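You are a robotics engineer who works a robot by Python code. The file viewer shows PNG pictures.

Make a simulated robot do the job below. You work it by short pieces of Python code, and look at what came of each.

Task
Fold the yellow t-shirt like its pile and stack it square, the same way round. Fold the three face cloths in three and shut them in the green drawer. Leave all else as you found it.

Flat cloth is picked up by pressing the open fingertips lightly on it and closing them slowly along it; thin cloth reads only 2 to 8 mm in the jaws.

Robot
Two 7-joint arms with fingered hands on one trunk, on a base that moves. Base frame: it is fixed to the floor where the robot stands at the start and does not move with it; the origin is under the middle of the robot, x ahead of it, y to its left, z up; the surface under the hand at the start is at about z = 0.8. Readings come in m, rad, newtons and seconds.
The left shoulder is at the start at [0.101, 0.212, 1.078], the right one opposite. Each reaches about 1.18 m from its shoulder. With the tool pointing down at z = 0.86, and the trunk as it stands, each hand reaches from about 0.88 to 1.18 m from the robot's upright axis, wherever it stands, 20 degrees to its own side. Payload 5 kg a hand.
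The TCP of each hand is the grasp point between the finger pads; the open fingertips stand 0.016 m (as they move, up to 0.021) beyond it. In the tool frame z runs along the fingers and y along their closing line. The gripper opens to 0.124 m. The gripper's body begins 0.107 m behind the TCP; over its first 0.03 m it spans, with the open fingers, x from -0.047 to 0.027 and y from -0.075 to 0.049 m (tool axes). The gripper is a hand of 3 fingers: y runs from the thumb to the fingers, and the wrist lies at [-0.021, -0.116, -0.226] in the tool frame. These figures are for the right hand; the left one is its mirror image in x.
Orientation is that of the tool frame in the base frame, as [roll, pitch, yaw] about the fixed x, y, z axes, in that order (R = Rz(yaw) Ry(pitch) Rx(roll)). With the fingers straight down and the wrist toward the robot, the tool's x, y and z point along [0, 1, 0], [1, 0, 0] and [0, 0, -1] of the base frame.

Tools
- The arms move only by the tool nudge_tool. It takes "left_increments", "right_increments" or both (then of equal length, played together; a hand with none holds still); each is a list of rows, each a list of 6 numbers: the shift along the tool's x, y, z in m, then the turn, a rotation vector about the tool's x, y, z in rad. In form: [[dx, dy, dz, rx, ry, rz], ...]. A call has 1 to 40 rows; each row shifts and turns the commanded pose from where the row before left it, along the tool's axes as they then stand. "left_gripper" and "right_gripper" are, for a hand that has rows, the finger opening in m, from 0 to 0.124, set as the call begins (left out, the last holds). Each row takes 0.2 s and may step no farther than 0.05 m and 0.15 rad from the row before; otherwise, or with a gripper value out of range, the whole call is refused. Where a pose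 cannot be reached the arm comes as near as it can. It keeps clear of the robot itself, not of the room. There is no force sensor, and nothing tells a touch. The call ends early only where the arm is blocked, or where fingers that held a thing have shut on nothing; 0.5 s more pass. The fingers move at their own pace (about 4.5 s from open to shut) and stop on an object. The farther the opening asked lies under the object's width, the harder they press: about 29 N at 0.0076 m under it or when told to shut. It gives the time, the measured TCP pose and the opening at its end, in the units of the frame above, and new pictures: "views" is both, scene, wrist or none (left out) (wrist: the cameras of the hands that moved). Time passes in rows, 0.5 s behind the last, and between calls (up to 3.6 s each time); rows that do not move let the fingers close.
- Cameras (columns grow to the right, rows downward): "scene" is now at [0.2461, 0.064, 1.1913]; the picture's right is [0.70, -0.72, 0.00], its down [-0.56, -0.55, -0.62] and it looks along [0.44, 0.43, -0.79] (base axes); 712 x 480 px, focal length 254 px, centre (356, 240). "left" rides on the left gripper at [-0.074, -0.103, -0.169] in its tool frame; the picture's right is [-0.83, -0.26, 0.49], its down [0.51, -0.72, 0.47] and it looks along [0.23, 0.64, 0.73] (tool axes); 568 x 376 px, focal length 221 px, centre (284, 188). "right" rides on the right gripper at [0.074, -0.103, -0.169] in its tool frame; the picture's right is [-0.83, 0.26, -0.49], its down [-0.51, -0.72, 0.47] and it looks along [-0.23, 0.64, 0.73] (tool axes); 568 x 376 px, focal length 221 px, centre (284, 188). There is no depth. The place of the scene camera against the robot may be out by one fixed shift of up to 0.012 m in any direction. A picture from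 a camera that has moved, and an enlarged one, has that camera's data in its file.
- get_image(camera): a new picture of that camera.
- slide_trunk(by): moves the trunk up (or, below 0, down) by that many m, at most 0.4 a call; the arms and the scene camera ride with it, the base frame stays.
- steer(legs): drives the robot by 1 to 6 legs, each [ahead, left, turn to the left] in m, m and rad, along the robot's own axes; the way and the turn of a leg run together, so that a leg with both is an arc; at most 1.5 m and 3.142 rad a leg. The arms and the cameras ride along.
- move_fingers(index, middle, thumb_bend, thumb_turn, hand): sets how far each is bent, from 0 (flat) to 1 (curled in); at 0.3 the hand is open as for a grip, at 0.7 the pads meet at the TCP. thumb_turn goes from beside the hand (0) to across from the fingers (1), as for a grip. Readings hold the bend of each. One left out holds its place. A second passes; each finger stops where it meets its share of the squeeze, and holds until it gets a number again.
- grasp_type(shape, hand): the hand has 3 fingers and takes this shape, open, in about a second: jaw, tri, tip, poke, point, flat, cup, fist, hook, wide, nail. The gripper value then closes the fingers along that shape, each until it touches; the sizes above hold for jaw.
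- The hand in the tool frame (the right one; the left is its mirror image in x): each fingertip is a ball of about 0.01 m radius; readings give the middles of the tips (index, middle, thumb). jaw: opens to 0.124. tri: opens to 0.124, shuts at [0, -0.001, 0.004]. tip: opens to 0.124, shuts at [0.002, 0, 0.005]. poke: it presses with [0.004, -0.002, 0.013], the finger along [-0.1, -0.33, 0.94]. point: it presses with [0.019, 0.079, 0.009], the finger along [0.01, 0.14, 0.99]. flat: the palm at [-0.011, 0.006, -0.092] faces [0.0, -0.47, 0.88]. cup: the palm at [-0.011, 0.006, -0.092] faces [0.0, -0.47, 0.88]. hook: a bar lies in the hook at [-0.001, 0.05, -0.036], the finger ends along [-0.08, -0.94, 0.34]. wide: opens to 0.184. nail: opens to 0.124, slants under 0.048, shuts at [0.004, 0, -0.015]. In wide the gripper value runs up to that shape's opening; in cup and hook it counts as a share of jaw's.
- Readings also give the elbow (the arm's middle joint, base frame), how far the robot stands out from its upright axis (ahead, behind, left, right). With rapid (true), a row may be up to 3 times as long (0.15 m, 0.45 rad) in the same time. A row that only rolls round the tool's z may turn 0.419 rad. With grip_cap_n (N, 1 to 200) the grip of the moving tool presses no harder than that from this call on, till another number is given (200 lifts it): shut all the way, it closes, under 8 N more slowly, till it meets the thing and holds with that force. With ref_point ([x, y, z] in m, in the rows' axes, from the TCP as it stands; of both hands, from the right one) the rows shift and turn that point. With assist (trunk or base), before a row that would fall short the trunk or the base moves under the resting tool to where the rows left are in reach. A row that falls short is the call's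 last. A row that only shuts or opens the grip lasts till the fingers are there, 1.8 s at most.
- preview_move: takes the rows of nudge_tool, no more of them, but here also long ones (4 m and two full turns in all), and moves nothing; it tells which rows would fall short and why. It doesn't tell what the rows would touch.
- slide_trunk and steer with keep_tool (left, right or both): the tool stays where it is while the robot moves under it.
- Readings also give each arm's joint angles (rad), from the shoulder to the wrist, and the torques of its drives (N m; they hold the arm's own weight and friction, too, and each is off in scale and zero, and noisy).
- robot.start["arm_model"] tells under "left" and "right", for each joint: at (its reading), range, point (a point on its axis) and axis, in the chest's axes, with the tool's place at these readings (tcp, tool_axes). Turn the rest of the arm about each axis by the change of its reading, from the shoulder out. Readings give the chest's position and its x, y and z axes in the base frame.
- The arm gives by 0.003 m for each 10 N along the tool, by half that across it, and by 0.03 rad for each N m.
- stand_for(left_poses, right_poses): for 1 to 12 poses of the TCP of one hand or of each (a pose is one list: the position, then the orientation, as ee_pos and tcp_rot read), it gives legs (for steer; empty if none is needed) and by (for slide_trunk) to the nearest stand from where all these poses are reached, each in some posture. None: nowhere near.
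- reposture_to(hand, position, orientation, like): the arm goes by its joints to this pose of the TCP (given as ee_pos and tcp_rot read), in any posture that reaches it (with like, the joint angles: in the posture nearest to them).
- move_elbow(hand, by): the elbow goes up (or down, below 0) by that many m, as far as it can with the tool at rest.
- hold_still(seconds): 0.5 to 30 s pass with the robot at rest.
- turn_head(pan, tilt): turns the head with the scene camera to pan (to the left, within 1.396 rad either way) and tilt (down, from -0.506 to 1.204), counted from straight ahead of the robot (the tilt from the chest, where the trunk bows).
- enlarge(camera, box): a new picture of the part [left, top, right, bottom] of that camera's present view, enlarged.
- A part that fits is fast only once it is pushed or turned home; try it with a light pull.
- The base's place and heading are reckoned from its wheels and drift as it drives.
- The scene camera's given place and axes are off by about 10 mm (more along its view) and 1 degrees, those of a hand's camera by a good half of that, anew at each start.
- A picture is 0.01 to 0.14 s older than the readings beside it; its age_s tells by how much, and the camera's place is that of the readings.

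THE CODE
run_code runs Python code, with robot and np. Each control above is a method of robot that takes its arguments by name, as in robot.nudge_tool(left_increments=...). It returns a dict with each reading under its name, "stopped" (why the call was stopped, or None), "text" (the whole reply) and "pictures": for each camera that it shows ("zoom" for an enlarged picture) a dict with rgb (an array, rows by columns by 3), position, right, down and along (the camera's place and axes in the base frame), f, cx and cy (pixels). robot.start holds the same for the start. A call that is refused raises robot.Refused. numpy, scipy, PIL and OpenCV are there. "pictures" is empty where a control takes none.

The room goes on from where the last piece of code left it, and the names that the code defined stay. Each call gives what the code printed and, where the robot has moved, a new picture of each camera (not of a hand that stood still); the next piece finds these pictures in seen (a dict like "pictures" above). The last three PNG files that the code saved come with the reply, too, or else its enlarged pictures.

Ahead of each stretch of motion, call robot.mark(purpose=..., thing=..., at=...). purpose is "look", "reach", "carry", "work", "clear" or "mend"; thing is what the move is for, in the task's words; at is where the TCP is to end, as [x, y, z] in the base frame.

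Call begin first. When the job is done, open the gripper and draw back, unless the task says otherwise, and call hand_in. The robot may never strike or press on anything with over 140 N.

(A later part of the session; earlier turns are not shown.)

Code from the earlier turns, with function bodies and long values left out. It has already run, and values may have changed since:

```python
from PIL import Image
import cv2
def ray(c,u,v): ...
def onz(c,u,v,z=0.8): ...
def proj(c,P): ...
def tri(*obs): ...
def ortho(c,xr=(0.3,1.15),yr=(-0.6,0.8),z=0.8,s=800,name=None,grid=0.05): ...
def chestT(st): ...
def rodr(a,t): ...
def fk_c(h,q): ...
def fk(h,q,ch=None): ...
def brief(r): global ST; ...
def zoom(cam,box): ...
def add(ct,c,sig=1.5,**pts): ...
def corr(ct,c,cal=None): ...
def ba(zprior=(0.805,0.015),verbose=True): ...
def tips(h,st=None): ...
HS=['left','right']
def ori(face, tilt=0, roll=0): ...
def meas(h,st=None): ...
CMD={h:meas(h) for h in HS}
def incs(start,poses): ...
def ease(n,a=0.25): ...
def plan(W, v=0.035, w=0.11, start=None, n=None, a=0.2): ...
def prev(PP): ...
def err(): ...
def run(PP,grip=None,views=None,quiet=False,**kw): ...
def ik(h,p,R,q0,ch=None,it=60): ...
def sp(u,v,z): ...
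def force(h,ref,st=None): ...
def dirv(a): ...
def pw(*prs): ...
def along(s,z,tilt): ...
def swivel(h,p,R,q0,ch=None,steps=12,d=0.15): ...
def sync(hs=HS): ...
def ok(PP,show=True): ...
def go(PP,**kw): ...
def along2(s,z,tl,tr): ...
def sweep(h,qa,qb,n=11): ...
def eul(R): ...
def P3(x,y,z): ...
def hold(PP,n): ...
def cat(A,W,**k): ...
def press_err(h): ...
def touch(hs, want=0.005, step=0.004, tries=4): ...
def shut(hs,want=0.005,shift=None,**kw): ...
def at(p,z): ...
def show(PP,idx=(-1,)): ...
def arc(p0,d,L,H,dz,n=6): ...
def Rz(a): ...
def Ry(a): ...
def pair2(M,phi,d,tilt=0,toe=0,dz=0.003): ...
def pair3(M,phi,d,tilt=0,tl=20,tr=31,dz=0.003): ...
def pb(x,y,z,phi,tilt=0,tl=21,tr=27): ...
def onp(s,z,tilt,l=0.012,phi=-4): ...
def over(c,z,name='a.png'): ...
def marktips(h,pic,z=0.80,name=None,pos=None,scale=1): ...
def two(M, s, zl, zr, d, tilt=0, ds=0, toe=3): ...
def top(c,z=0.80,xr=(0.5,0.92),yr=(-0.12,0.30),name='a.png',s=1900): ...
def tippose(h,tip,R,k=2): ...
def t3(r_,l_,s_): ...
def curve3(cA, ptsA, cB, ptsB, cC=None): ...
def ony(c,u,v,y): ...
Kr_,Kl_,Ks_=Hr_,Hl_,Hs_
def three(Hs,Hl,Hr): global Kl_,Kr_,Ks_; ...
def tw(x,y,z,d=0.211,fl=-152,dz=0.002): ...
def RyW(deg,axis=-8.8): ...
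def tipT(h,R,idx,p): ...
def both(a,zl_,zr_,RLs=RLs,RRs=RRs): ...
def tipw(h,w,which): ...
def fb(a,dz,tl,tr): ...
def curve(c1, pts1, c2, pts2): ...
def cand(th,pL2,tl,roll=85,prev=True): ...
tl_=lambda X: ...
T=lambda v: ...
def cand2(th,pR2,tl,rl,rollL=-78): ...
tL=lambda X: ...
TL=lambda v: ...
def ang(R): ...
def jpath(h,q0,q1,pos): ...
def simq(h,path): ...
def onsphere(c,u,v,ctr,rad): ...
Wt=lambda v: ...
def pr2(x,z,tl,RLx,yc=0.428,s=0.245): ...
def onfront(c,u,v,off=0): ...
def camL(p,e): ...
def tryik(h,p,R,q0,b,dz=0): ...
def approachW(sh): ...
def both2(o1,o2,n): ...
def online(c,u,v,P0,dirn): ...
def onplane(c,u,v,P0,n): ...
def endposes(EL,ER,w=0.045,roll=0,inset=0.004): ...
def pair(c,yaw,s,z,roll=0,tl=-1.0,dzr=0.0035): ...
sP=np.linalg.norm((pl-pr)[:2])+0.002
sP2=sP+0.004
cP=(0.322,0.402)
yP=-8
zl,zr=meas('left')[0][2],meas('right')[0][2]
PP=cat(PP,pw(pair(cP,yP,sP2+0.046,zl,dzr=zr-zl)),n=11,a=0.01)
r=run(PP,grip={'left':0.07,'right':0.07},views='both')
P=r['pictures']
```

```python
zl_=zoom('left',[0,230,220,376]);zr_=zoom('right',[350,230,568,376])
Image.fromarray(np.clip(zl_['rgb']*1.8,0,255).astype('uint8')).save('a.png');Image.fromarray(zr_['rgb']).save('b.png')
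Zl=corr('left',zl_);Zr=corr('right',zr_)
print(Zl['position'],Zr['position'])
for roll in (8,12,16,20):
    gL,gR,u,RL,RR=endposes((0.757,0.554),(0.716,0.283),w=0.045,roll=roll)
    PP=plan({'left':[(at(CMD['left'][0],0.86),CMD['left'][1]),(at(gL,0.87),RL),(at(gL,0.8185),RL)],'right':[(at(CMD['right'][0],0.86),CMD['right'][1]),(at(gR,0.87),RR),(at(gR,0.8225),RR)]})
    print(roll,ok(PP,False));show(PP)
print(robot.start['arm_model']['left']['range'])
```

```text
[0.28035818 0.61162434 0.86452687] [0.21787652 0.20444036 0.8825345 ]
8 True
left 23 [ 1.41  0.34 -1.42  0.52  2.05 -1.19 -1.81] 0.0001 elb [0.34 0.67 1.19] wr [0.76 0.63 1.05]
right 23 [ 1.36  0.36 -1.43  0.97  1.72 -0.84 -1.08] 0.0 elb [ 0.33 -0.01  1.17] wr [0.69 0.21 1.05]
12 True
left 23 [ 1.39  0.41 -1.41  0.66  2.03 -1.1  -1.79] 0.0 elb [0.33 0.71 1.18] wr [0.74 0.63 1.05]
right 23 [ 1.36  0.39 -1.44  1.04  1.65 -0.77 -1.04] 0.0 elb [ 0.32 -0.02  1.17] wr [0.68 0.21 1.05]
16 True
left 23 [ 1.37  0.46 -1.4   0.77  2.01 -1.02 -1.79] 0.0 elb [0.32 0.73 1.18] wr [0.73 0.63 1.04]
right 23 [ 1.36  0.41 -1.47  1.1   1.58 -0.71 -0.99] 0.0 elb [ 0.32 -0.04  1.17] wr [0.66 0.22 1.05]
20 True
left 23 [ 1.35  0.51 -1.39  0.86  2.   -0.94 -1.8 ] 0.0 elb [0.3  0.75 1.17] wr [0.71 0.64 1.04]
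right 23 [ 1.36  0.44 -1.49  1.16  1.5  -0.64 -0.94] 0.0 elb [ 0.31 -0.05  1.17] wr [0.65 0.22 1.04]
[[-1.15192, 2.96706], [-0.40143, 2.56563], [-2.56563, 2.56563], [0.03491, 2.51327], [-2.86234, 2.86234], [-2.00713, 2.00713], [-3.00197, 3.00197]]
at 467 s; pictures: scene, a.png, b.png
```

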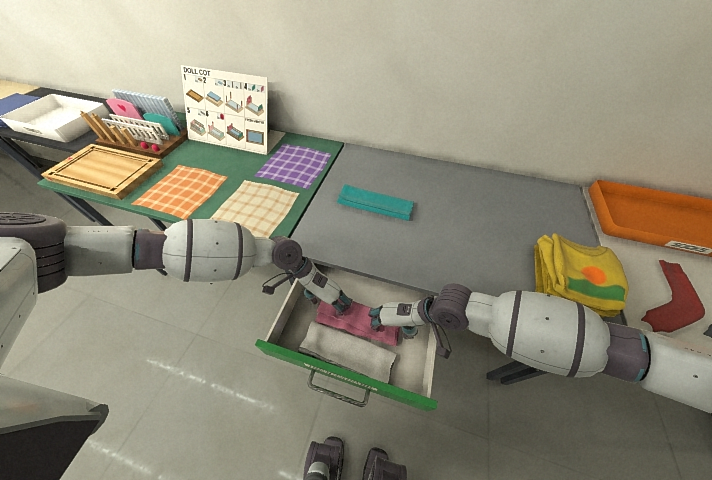

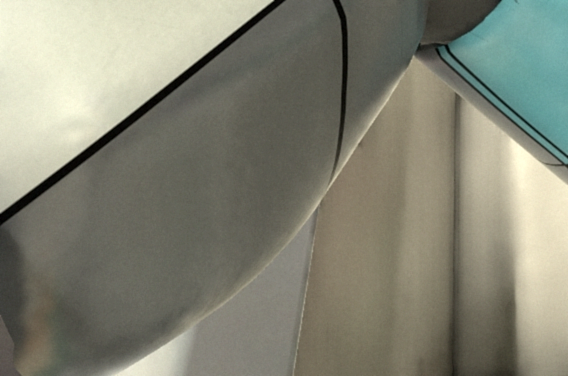

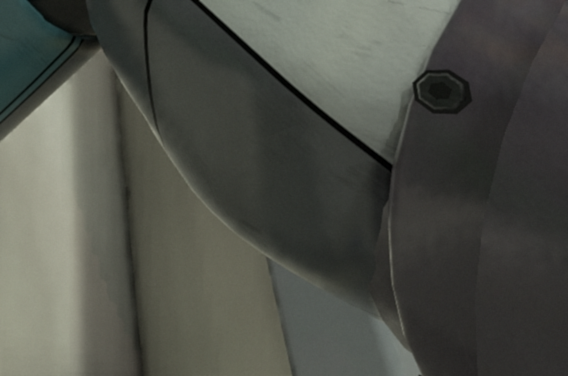

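```python
for nm,K,p,z in [('top L',Zl,(192,340),0.795),('top L',Zl,(186,372),0.795),('top R',Zr,(372,320),0.795),('top R',Zr,(388,372),0.795),
 ('under L',Zl,(316,215),0.77),('under L',Zl,(295,372),0.77),('under R',Zr,(270,262),0.77),('under R',Zr,(291,372),0.77),
 ('back L',Zl,(456,110),0.68),('back L',Zl,(454,350),0.68),('back R',Zr,(118,100),0.68),('back R',Zr,(143,360),0.68)]:
    print(nm,onz(K,*p,z).round(3))
# finger outline of the other hand seen from the side
zl2=zoom('left',[100,0,300,160]);zr2=zoom('right',[280,0,480,160])
```

```text
top L [0.429 0.556 0.795]
top L [0.429 0.561 0.795]
top R [0.418 0.221 0.795]
top R [0.417 0.211 0.795]
under L [0.436 0.528 0.77 ]
under L [0.438 0.561 0.77 ]
under R [0.426 0.234 0.77 ]
under R [0.423 0.208 0.77 ]
back L [0.486 0.449 0.68 ]
back L [0.494 0.543 0.68 ]
back R [0.487 0.313 0.68 ]
back R [0.481 0.205 0.68 ]
at 467 s; pictures: 705_zoom.png, 706_zoom.png
```

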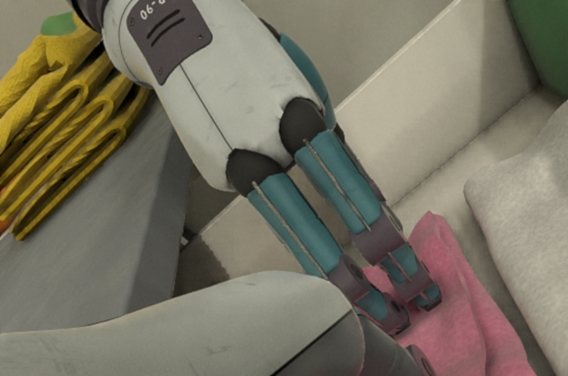

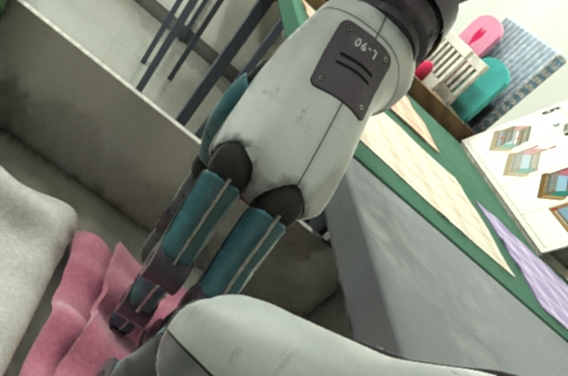

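```python
gL,gR,u,RL,RR=endposes((0.757,0.555),(0.716,0.283),w=0.045,roll=14)
robot.mark(purpose='reach',thing='teal face cloth (both ends)',at=[float(gL[0]),float(gL[1]),0.82])
pl,Rl=CMD['left'];pr,Rr=CMD['right']
W={'left':[(at(pl,0.77),Rl),(at(pl+[0.04,0,0],0.86),Rl),(at(gL-[0.09,0,0],0.88),RL),(at(gL-[0.005,0,0],0.855),RL)],
   'right':[(at(pr,0.77),Rr),(at(pr+[0.04,0,0],0.86),Rr),(at(gR-[0.09,0,0],0.884),RR),(at(gR-[0.005,0,0],0.859),RR)]}
PP=plan(W)
for p,R in PP['left']: print(p.round(3),end=' ')
r=go(PP,grip={'left':0.045,'right':0.045},views='both')
P=r['pictures']
three(P['scene'],P['left'],P['right'])
for h,n,g in(('left','b.png',gL),('right','c.png',gR)):
    im=marktips(h,P[h],z=0.808,pos=g);Image.fromarray(cv2.resize(im,None,fx=2,fy=2,interpolation=cv2.INTER_CUBIC)).save(n)
```

```text
[0.338 0.512 0.706] [0.338 0.512 0.72 ] [0.338 0.512 0.741] [0.338 0.512 0.77 ] [0.344 0.512 0.807] [0.36  0.512 0.843] [0.379 0.512 0.86 ] [0.402 0.513 0.865] [0.43  0.513 0.869] [0.462 0.514 0.872] [0.498 0.515 0.875] [0.536 0.516 0.877] [0.575 0.517 0.879] [0.613 0.518 0.88 ] [0.649 0.518 0.88 ] [0.682 0.518 0.878] [0.71  0.518 0.869] [0.73  0.518 0.861] [0.742 0.518 0.857] [0.746 0.518 0.855] STOPPED time: 468.8
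left_ee_pos: [0.3408, 0.5133, 0.7839]
left_tcp_rot: [-3.123, -0.003, -0.143]
left_grip_width: 0.0428
left_shape: jaw
left_bend: [0.56, 0.56, 0.57, 1.0]
left_fingertips: [[-0.0084, 0.032, 0.0055], [0.0159, 0.0324, 0.0052], [0.0005, -0.0323, 0.004]]
left_joint angles: [1.243, 1.033, -1.674, 1.925, 1.665, -0.731, -1.061]
left_joint torques: [39.14, 16.31, 7.83, 7.33, 1.45, 0.71, -0.36]
left_elbow: [0.1421, 0.9411, 1.2082]
right_ee_pos: [0.3092, 0.2918, 0.7839]
right_tcp_rot: [-3.124, -0.002, 3.006]
right_grip_width: 0.0428
right_shape: jaw
right_bend: [0.55, 0.56, 0.56, 1.0]
right_fingertips: [[0.008, 0.0326, 0.0054], [-0.0163, 0.0321, 0.0053], [0.0003, -0.0332, 0.0046]]
right_joint angles: [1.145, 0.871, -1.634, 2.059, 1.056, -0.679, -0.22]
right_joint torques: [28.2, 6.24, 12.69, 9.19, 0.71, 1.22, -0.04]
right_elbow: [0.1719, -0.218, 1.151]
left joints allow a turn about the tool's z of: [3.142, -2.618]
right joints allow a turn about the tool's z of: [2.618, -3.665]
trunk travel left (down, up): [-0.538, 0.026]
robot x, y, heading: [-0.1181, 0.338, -0.009]
stands out: [0.56, 0.26, 0.69, 0.63]
chest position: [-0.1116, 0.3376, 1.3596]
chest axes: [[0.9753, -0.0023, -0.2209], [0.0023, 1.0, -0.0001], [0.2209, -0.0005, 0.9753]]
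head pan, tilt: [0.201, 0.949]
stopped in row 5 (left hand): the held thing left the tool; the commanded pose is now the measured one
t 468.8 stopped stopped in row 5 (left hand): the held thing left the tool; the commanded pose is now the measured one
left [0.3408, 0.5133, 0.7839] [-3.123, -0.003, -0.143] w 0.0428 q [1.243, 1.033, -1.674, 1.925, 1.665, -0.731, -1.061] elb [0.1421, 0.9411, 1.2082]
right [0.3092, 0.2918, 0.7839] [-3.124, -0.002, 3.006] w 0.0428 q [1.145, 0.871, -1.634, 2.059, 1.056, -0.679, -0.22] elb [0.1719, -0.218, 1.151]
chest [-0.1116, 0.3376, 1.3596] [0.9753, -0.0023, -0.2209] base [-0.1181, 0.338, -0.009] trunk [-0.538, 0.026]
left err mm [-405.7   -5.1  -71.1] deg [ 2.1 13.7  0.4] tq [39.14, 16.31, 7.83, 7.33, 1.45, 0.71, -0.36] tips [[-0.0084, 0.032, 0.0055], [0.0159, 0.0324, 0.0052], [0.0005, -0.0323, 0.004]]
right err mm [-407.3  -27.8  -75.1] deg [ 2.  14.   0.8] tq [28.2, 6.24, 12.69, 9.19, 0.71, 1.22, -0.04] tips [[0.008, 0.0326, 0.0054], [-0.0163, 0.0321, 0.0053], [0.0003, -0.0332, 0.0046]]
at 469 s; pictures: scene, right, left, a.png, b.png, c.png
```

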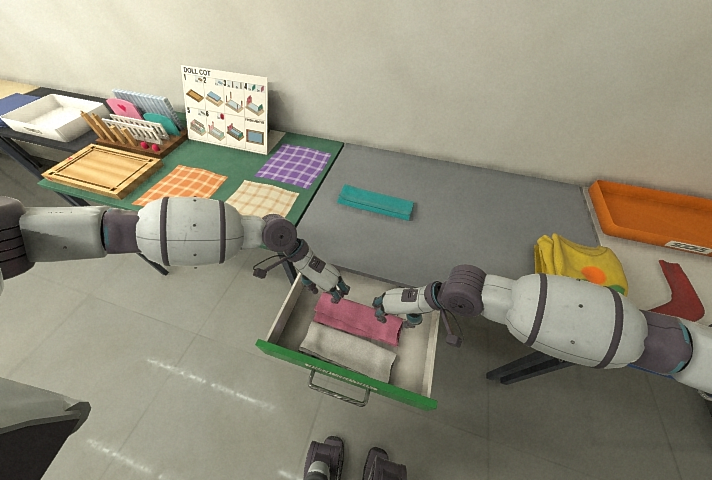

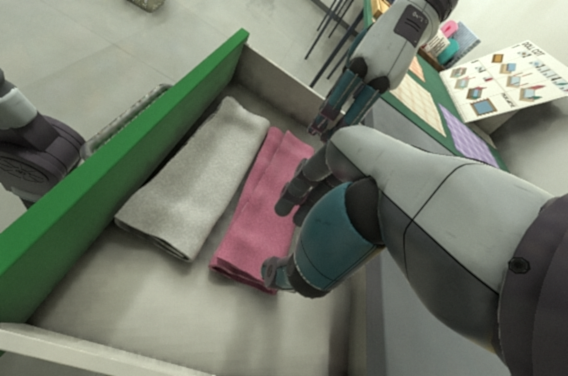

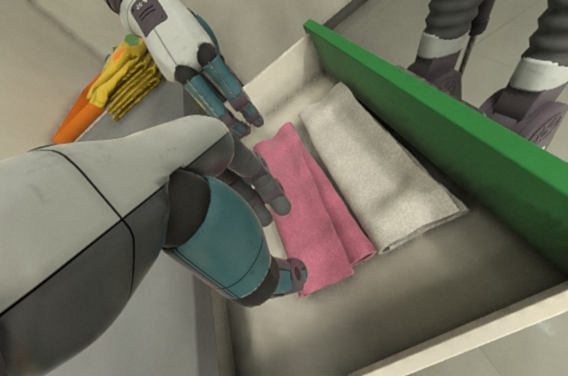

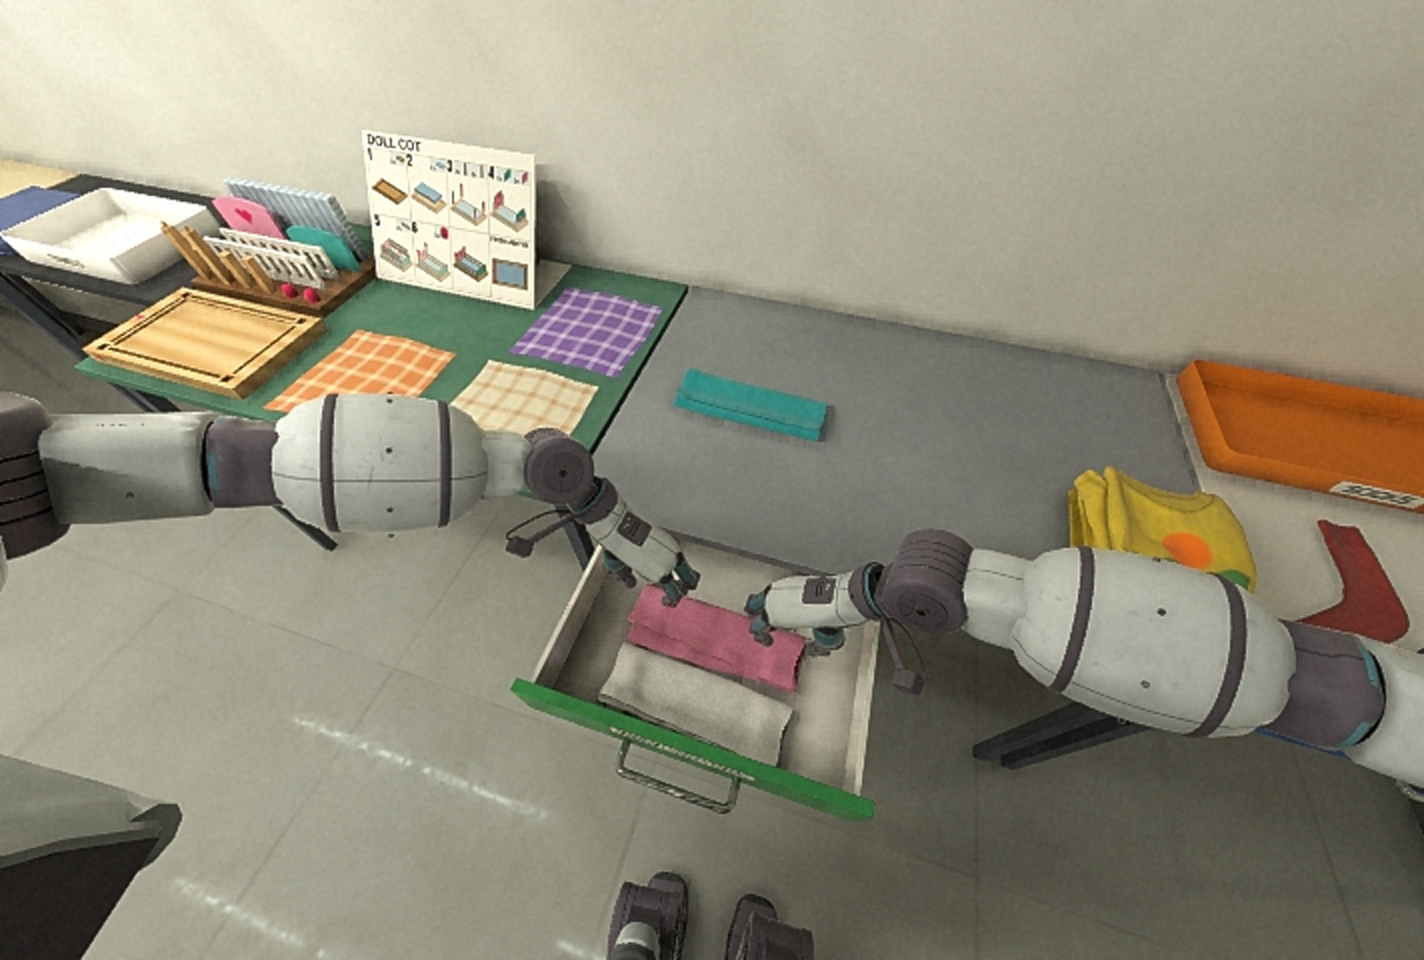

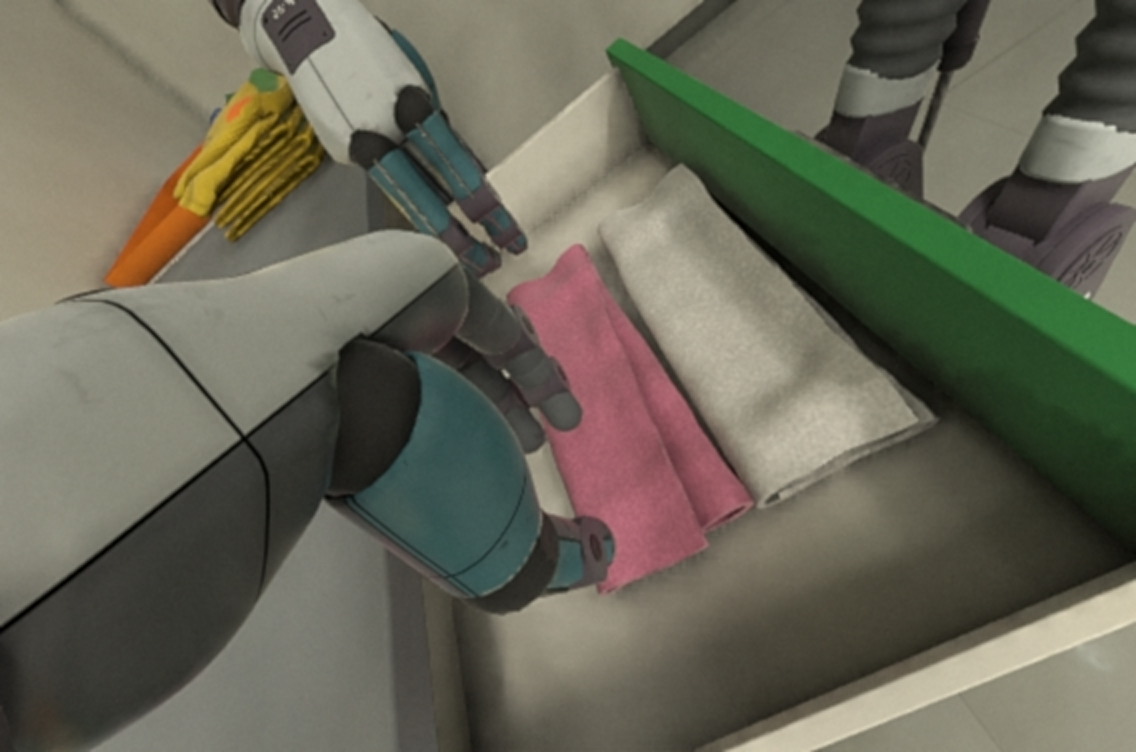

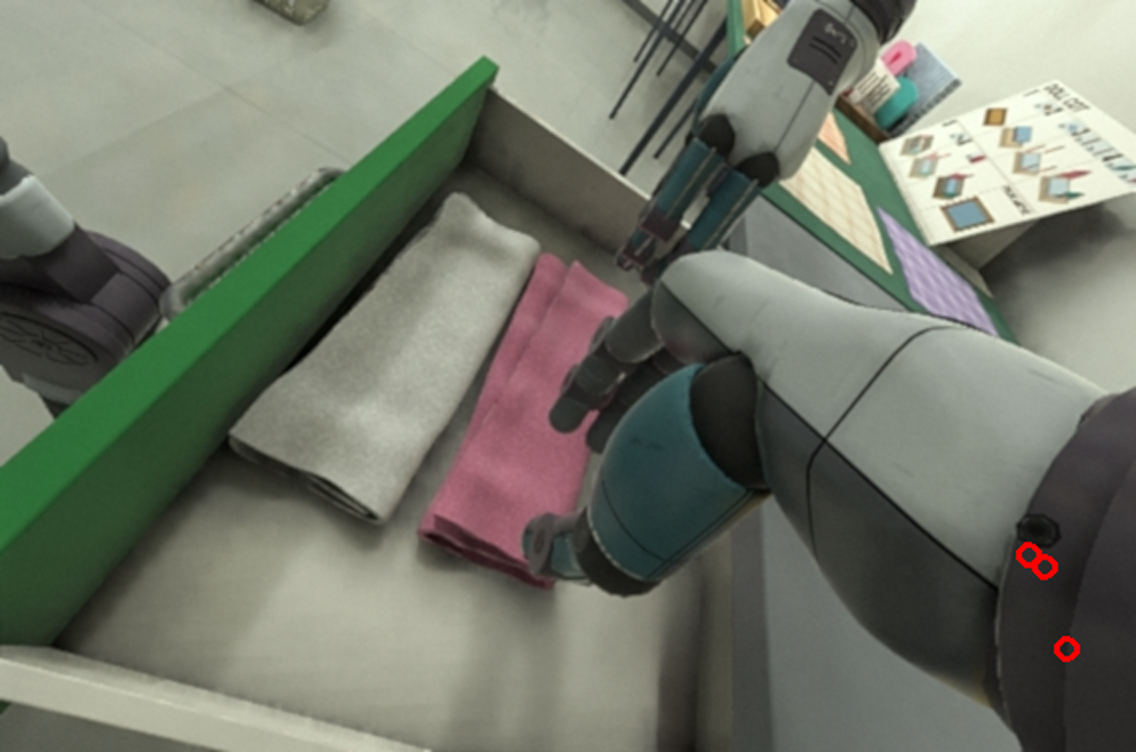

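```python
sync()
print({h:CMD[h][0] for h in HS})
print('pink far L',onz(Kl_,603/2,592/2,0.688).round(3),'far R',onz(Kr_,552/2,586/2,0.686).round(3), t3((626,297),(603,592),(644,587)), t3((552,586),(507,298),None))
print('pink near L',onz(Kl_,750/2,507/2,0.685).round(3),'near R',onz(Kr_,420/2,535/2,0.686).round(3))
print('back',onz(Kl_,458/2,640/2,0.68).round(3),onz(Kl_,470/2,740/2,0.68).round(3),onz(Kr_,697/2,620/2,0.68).round(3),onz(Kr_,695/2,740/2,0.68).round(3))
pl,Rl=CMD['left'];pr,Rr=CMD['right']
W={'left':[(at(pl+[0.04,0,0],0.86),Rl),(at(gL-[0.09,0,0],0.88),RL),(at(gL-[0.005,0,0],0.855),RL)],
   'right':[(at(pr+[0.04,0,0],0.86),Rr),(at(gR-[0.09,0,0],0.884),RR),(at(gR-[0.005,0,0],0.859),RR)]}
PP=plan(W)
for p,R in PP['right'][:8]: print(p.round(3),end=' ')
r=go(PP,views='both')
P=r['pictures']
three(P['scene'],P['left'],P['right'])
for h,n,g in(('left','b.png',gL),('right','c.png',gR)):
    im=marktips(h,P[h],z=0.808,pos=g);Image.fromarray(cv2.resize(im,None,fx=2,fy=2,interpolation=cv2.INTER_CUBIC)).save(n)
```

```text
{'left': array([0.34085707, 0.513881  , 0.78475673]), 'right': array([0.30962794, 0.29171259, 0.78495591])}
pink far L [0.381 0.533 0.688] far R [0.356 0.257 0.686] (array([0.3814, 0.5367, 0.6909]), [0.0034, 0.0035, 0.0051]) (array([0.3487, 0.2564, 0.6922]), [0.0037, 0.0037])
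pink near L [0.284 0.538 0.685] near R [0.266 0.265 0.686]
back [0.492 0.504 0.68 ] [0.498 0.558 0.68 ] [0.482 0.263 0.68 ] [0.479 0.192 0.68 ]
[0.311 0.292 0.79 ] [0.317 0.292 0.807] [0.328 0.292 0.834] [0.345 0.292 0.858] [0.367 0.292 0.864] [0.394 0.295 0.869] [0.426 0.299 0.874] [0.461 0.303 0.877] t 472.9 stopped None
left [0.7459, 0.5187, 0.8551] [-3.124, -0.25, -0.146] w 0.0437 q [1.407, 0.501, -1.414, 0.846, 2.0, -1.052, -1.709] elb [0.315, 0.747, 1.1969]
right [0.7161, 0.3195, 0.8589] [-3.124, 0.241, 2.996] w 0.0432 q [1.379, 0.435, -1.438, 1.15, 1.585, -0.78, -0.953] elb [0.319, -0.045, 1.18]
chest [-0.1124, 0.3374, 1.36] [0.9758, -0.0023, -0.2188] base [-0.1181, 0.338, -0.009] trunk [-0.538, 0.026]
left err mm [-0.6  0.3  0.1] deg [-0.  -0.3  0.2] tq [69.12, 6.87, 6.95, 3.05, 1.86, 0.47, -0.39] tips [[-0.0084, 0.032, 0.0055], [0.0159, 0.0324, 0.0052], [0.0005, -0.0323, 0.004]]
right err mm [-0.4 -0.1 -0.1] deg [0.  0.2 0.2] tq [48.73, 1.5, 17.13, 5.85, 0.61, 1.02, -0.2] tips [[0.008, 0.0326, 0.0054], [-0.0163, 0.0321, 0.0053], [0.0003, -0.0332, 0.0046]]
at 473 s; pictures: scene, right, left, a.png, b.png, c.png
```

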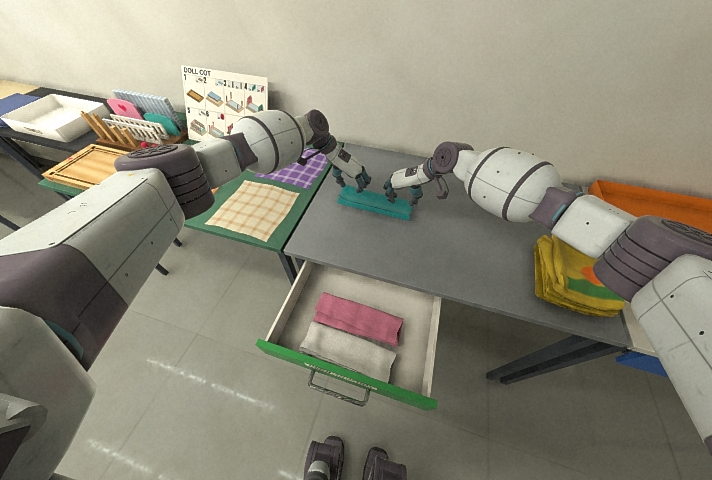

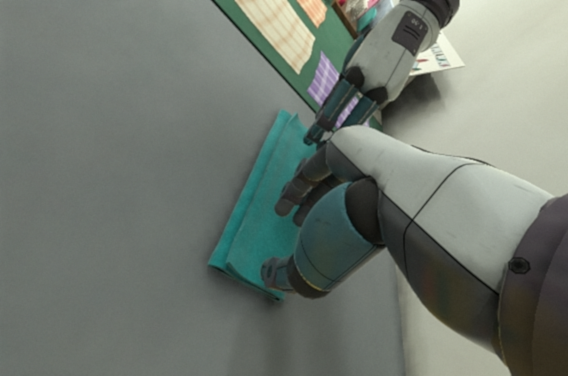

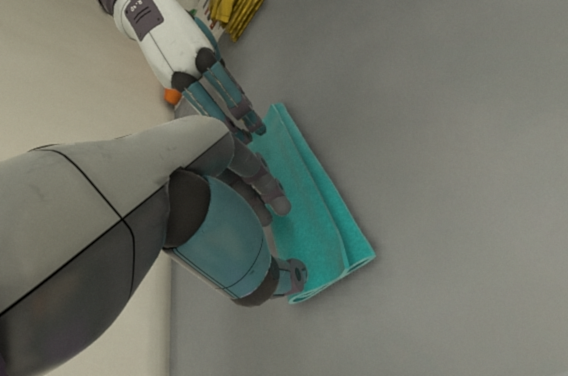

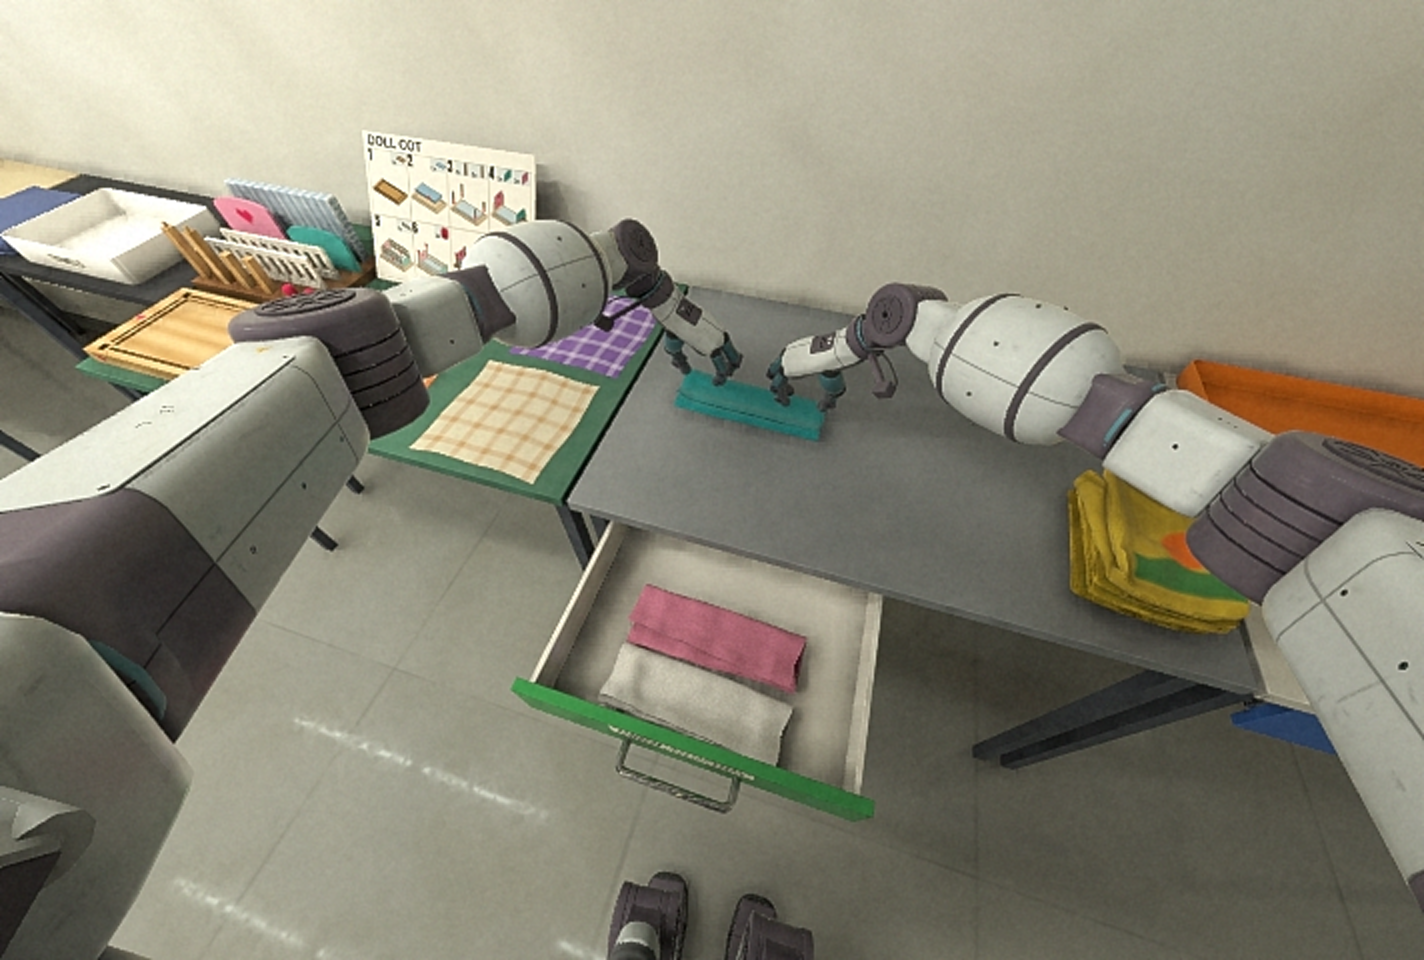

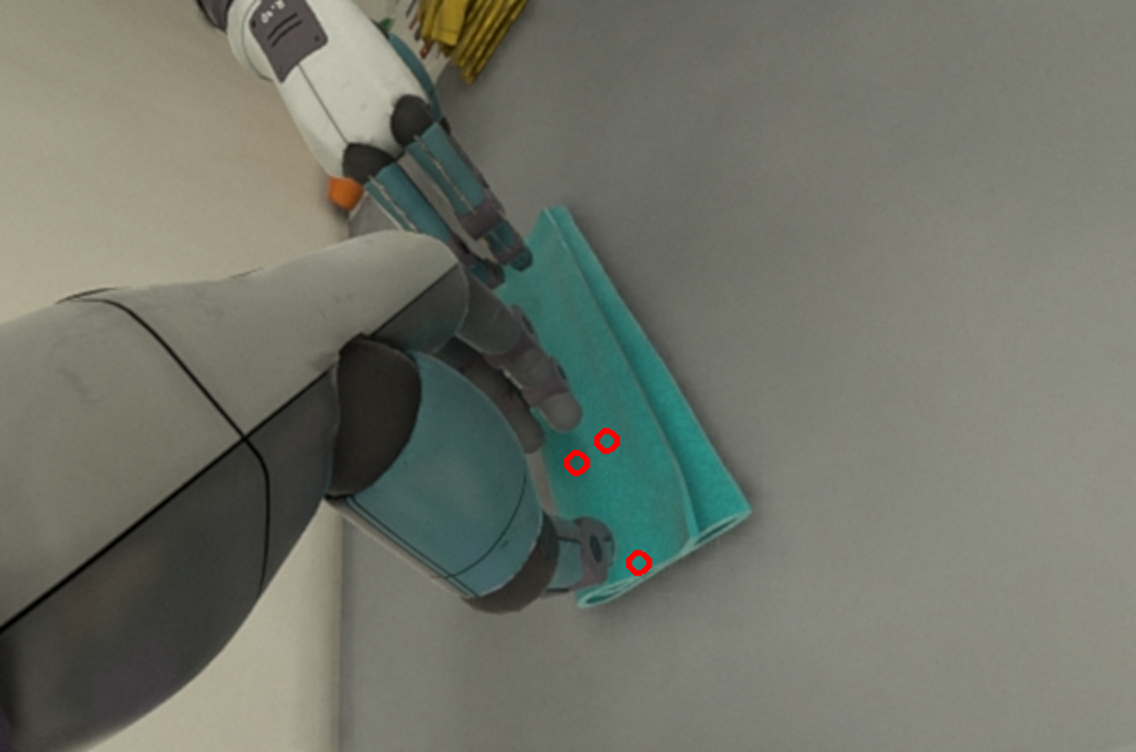

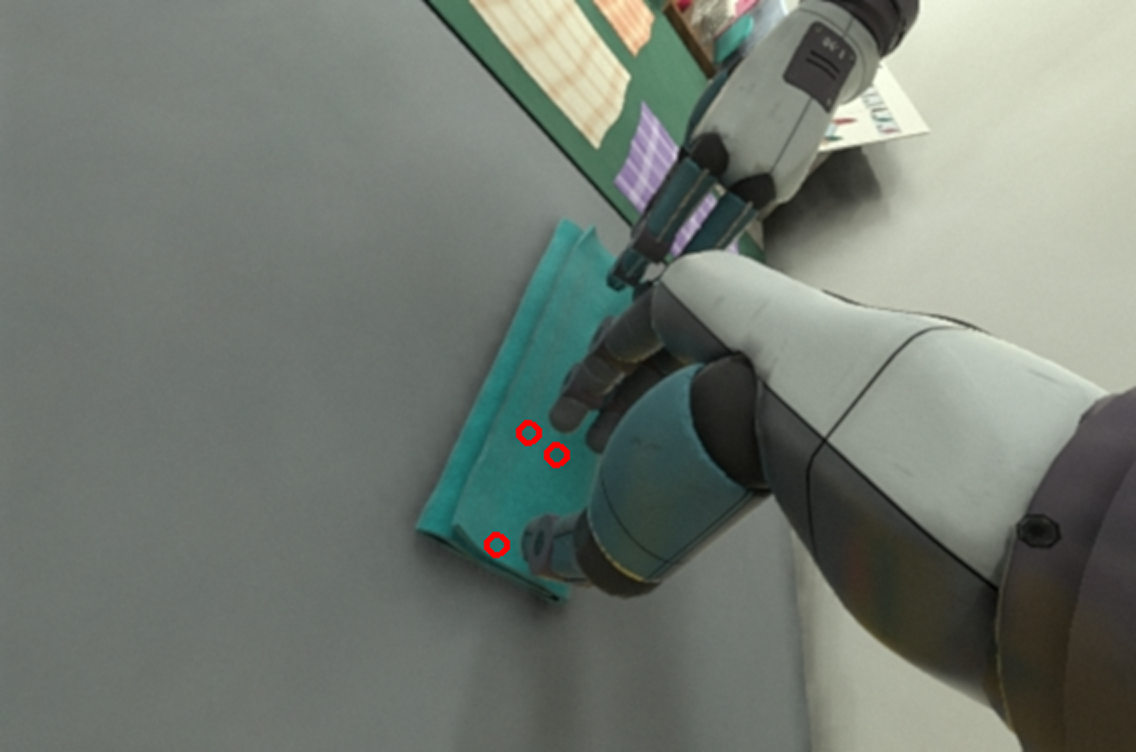

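```python
print('near L',t3((562,220),(750,510),(676,405)),'flap L',t3((594,228),(692,545),(678,393)),'far L',onz(Kl_,578/2,604/2,0.802).round(3))
print('near R',t3((417,526),(563,206),(818,440)),'flap R',t3((455,526),(545,209),None),'far R',onz(Kr_,566/2,600/2,0.802).round(3))
for h,g in (('left',gL),('right',gR)): print((tips(h)+(g-meas(h)[0])*[1,1,0]).round(3))
```

```text
near L (array([0.7073, 0.5587, 0.7984]), [0.0037, 0.0047, 0.005]) flap L (array([0.7318, 0.56  , 0.8108]), [0.0024, 0.0029, 0.0027]) far L [0.804 0.544 0.802]
near R (array([0.6722, 0.2854, 0.8035]), [0.0025, 0.0025, 0.0018]) flap R (array([0.6833, 0.2866, 0.8159]), [0.003, 0.003]) far R [0.775 0.272 0.802]
[[0.74  0.488 0.847]
 [0.763 0.484 0.853]
 [0.758 0.55  0.852]]
[[0.72  0.353 0.851]
 [0.743 0.349 0.857]
 [0.717 0.287 0.855]]
at 473 s; pictures: none, as the robot has not moved
```

```python
gL2=gL+[-0.004,-0.003,0];gR2=gR+[0.0,-0.001,0]
PP=plan({'left':[(at(gL2,0.835),RL),(at(gL2,0.8185),RL)],'right':[(at(gR2,0.839),RR),(at(gR2,0.8225),RR)]},v=0.015)
r=go(PP,quiet=True);touch(HS,step=0.003)
r=shut(HS,want=0.003,shift={'left':0.012*u,'right':-0.012*u},views='both')
P=r['pictures'];three(P['scene'],P['left'],P['right'])
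```

```text
{'left': (np.float64(0.0038), np.float64(0.8193)), 'right': (np.float64(0.0038), np.float64(0.8233))}
t 480.3 stopped None
left [0.7454, 0.5037, 0.8201] [-3.124, -0.251, -0.148] w 0.0056 q [1.367, 0.45, -1.389, 0.78, 1.983, -1.035, -1.745] elb [0.317, 0.725, 1.1751]
right [0.7227, 0.3298, 0.8235] [-3.125, 0.25, 2.994] w 0.0061 q [1.347, 0.382, -1.435, 1.061, 1.597, -0.747, -1.014] elb [0.321, -0.0209, 1.161]
chest [-0.1132, 0.3372, 1.3592] [0.9752, -0.0022, -0.2211] base [-0.1181, 0.338, -0.009] trunk [-0.538, 0.026]
left err mm [-0.3  0.2  3.8] deg [-0.  -0.4  0.1] tq [63.05, 5.46, 4.76, 3.57, 1.45, 0.24, -0.29] tips [[-0.0089, 0.0192, 0.0029], [0.0131, 0.006, 0.0075], [-0.0038, -0.0065, 0.0022]]
right err mm [-0.6 -0.7  3.2] deg [-0.  -0.3  0.1] tq [45.08, -0.48, 10.14, 4.69, 0.48, 0.36, 0.18] tips [[0.0088, 0.0242, 0.0033], [-0.015, 0.006, 0.0055], [0.0031, -0.0005, 0.0014]]
at 480 s; pictures: scene, right, left, a.png, b.png, c.png
```

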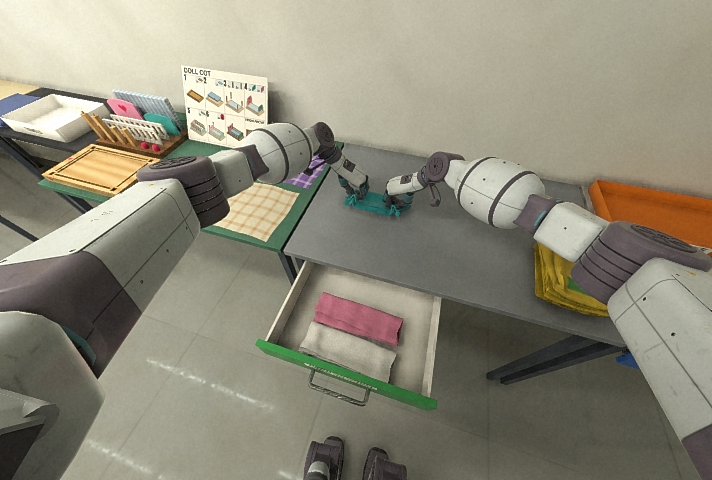

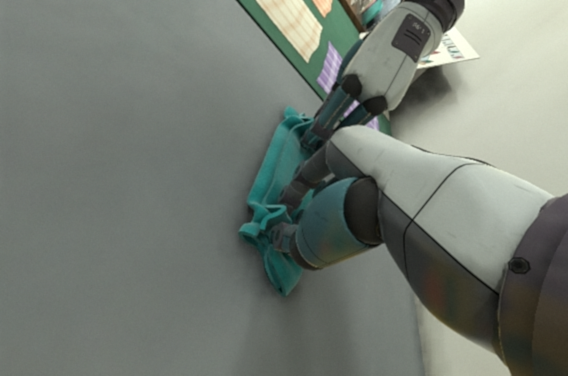

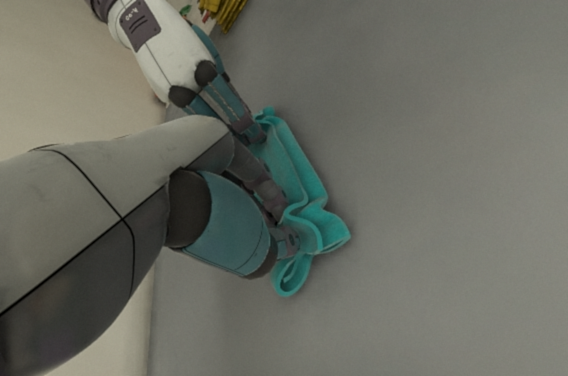

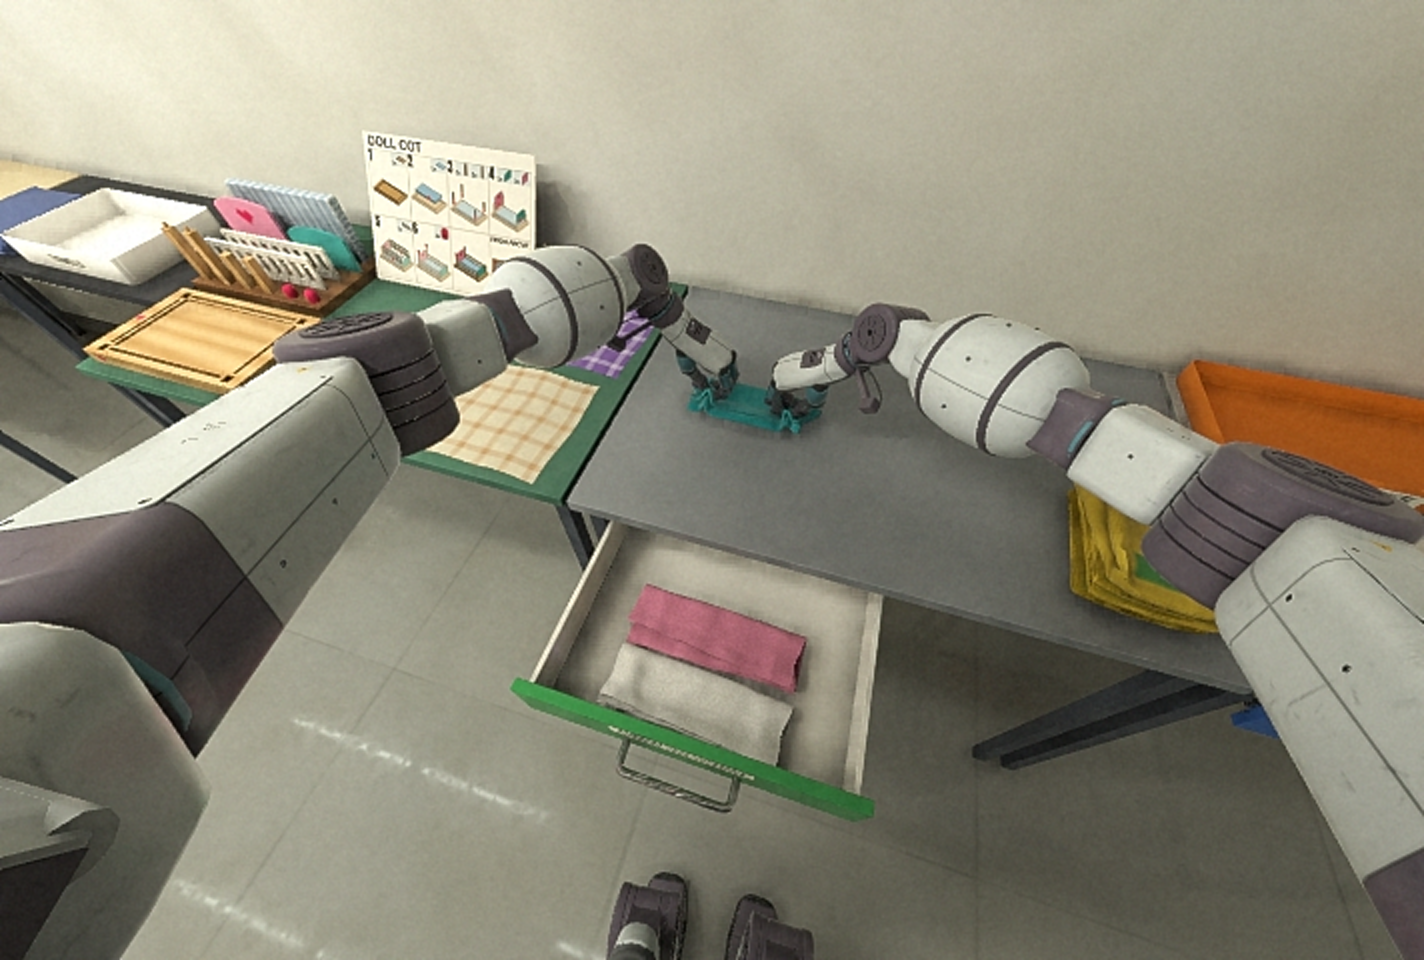

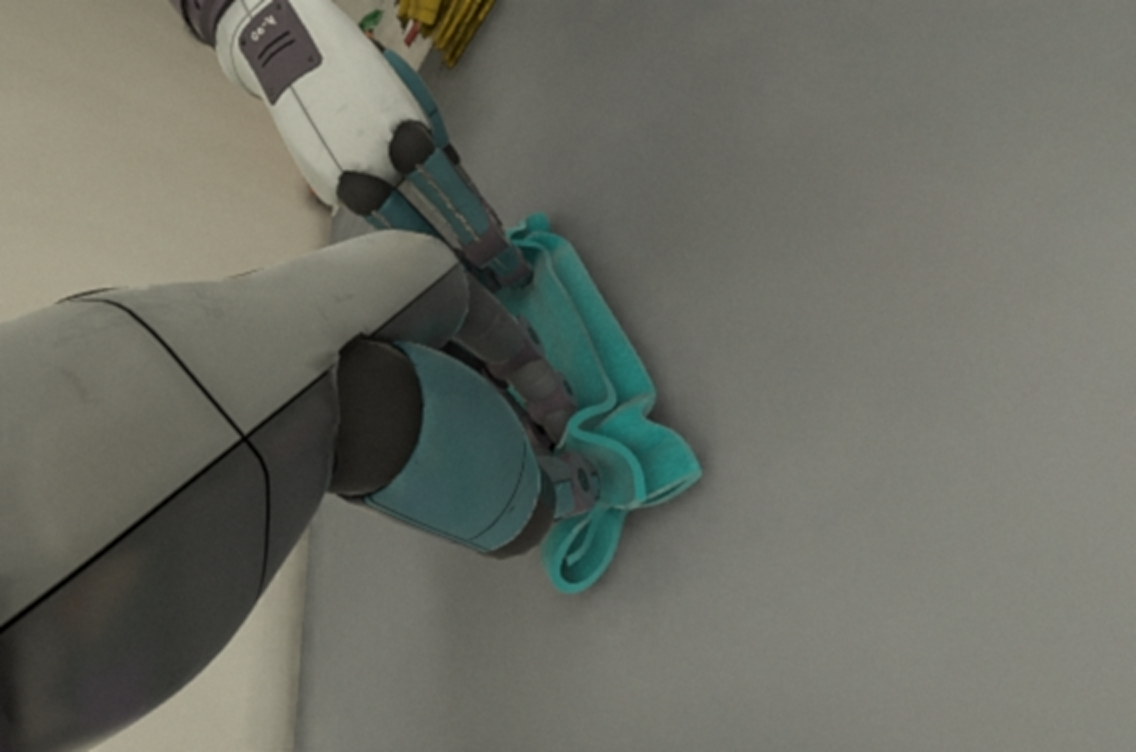

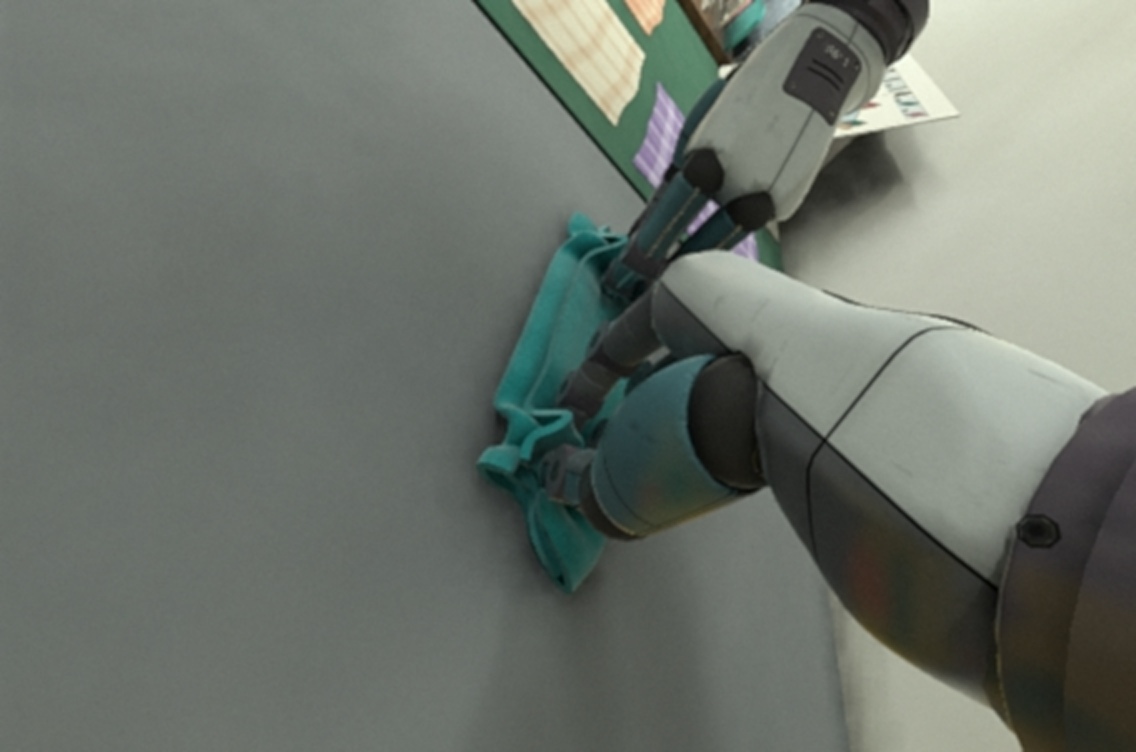

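```python
pl,pr=CMD['left'][0],CMD['right'][0]
sT=np.linalg.norm((pl-pr)[:2]);c0=((pl+pr)/2)[:2];y0=np.degrees(np.arctan2(*(pl-pr)[1::-1]))-90
print(sT,c0,y0)
robot.mark(purpose='carry',thing='teal face cloth into the green drawer',at=[0.42,0.395,0.705])
PP=plan(pw(pair(c0,y0,sT,0.85,roll=14),pair(c0+[-0.04,-0.003],y0,sT+0.002,0.878,roll=14)),v=0.02)
r=go(PP,views='both')
P=r['pictures'];three(P['scene'],P['left'],P['right'])
```

```text
0.17453717326155355 [0.7345 0.417 ] -7.371311929448851
t 482.0 stopped None
left [0.7057, 0.5017, 0.8777] [-3.122, -0.25, -0.128] w 0.0056 q [1.419, 0.616, -1.449, 1.117, 1.943, -0.969, -1.524] elb [0.293, 0.7962, 1.2079]
right [0.683, 0.326, 0.8809] [-3.124, 0.246, 3.012] w 0.0061 q [1.4, 0.499, -1.461, 1.311, 1.52, -0.777, -0.834] elb [0.3119, -0.0729, 1.191]
chest [-0.1114, 0.3373, 1.3595] [0.9752, -0.0023, -0.2215] base [-0.1181, 0.338, -0.009] trunk [-0.538, 0.026]
left err mm [-0.1  0.2 -0.3] deg [ 0.1 -0.3  0.1] tq [66.33, 8.53, 9.6, 3.02, 1.73, 0.68, -0.29] tips [[-0.01, 0.019, 0.0028], [0.0136, 0.0082, 0.0068], [-0.0038, -0.0065, 0.0022]]
right err mm [-0.2 -0.5 -0.6] deg [-0.  -0.1 -0.1] tq [47.47, 0.71, 16.83, 4.72, 0.69, 1.03, -0.03] tips [[0.0088, 0.0242, 0.0033], [-0.015, 0.006, 0.0055], [0.0031, -0.0005, 0.0014]]
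at 482 s; pictures: scene, right, left, a.png, b.png, c.png
```

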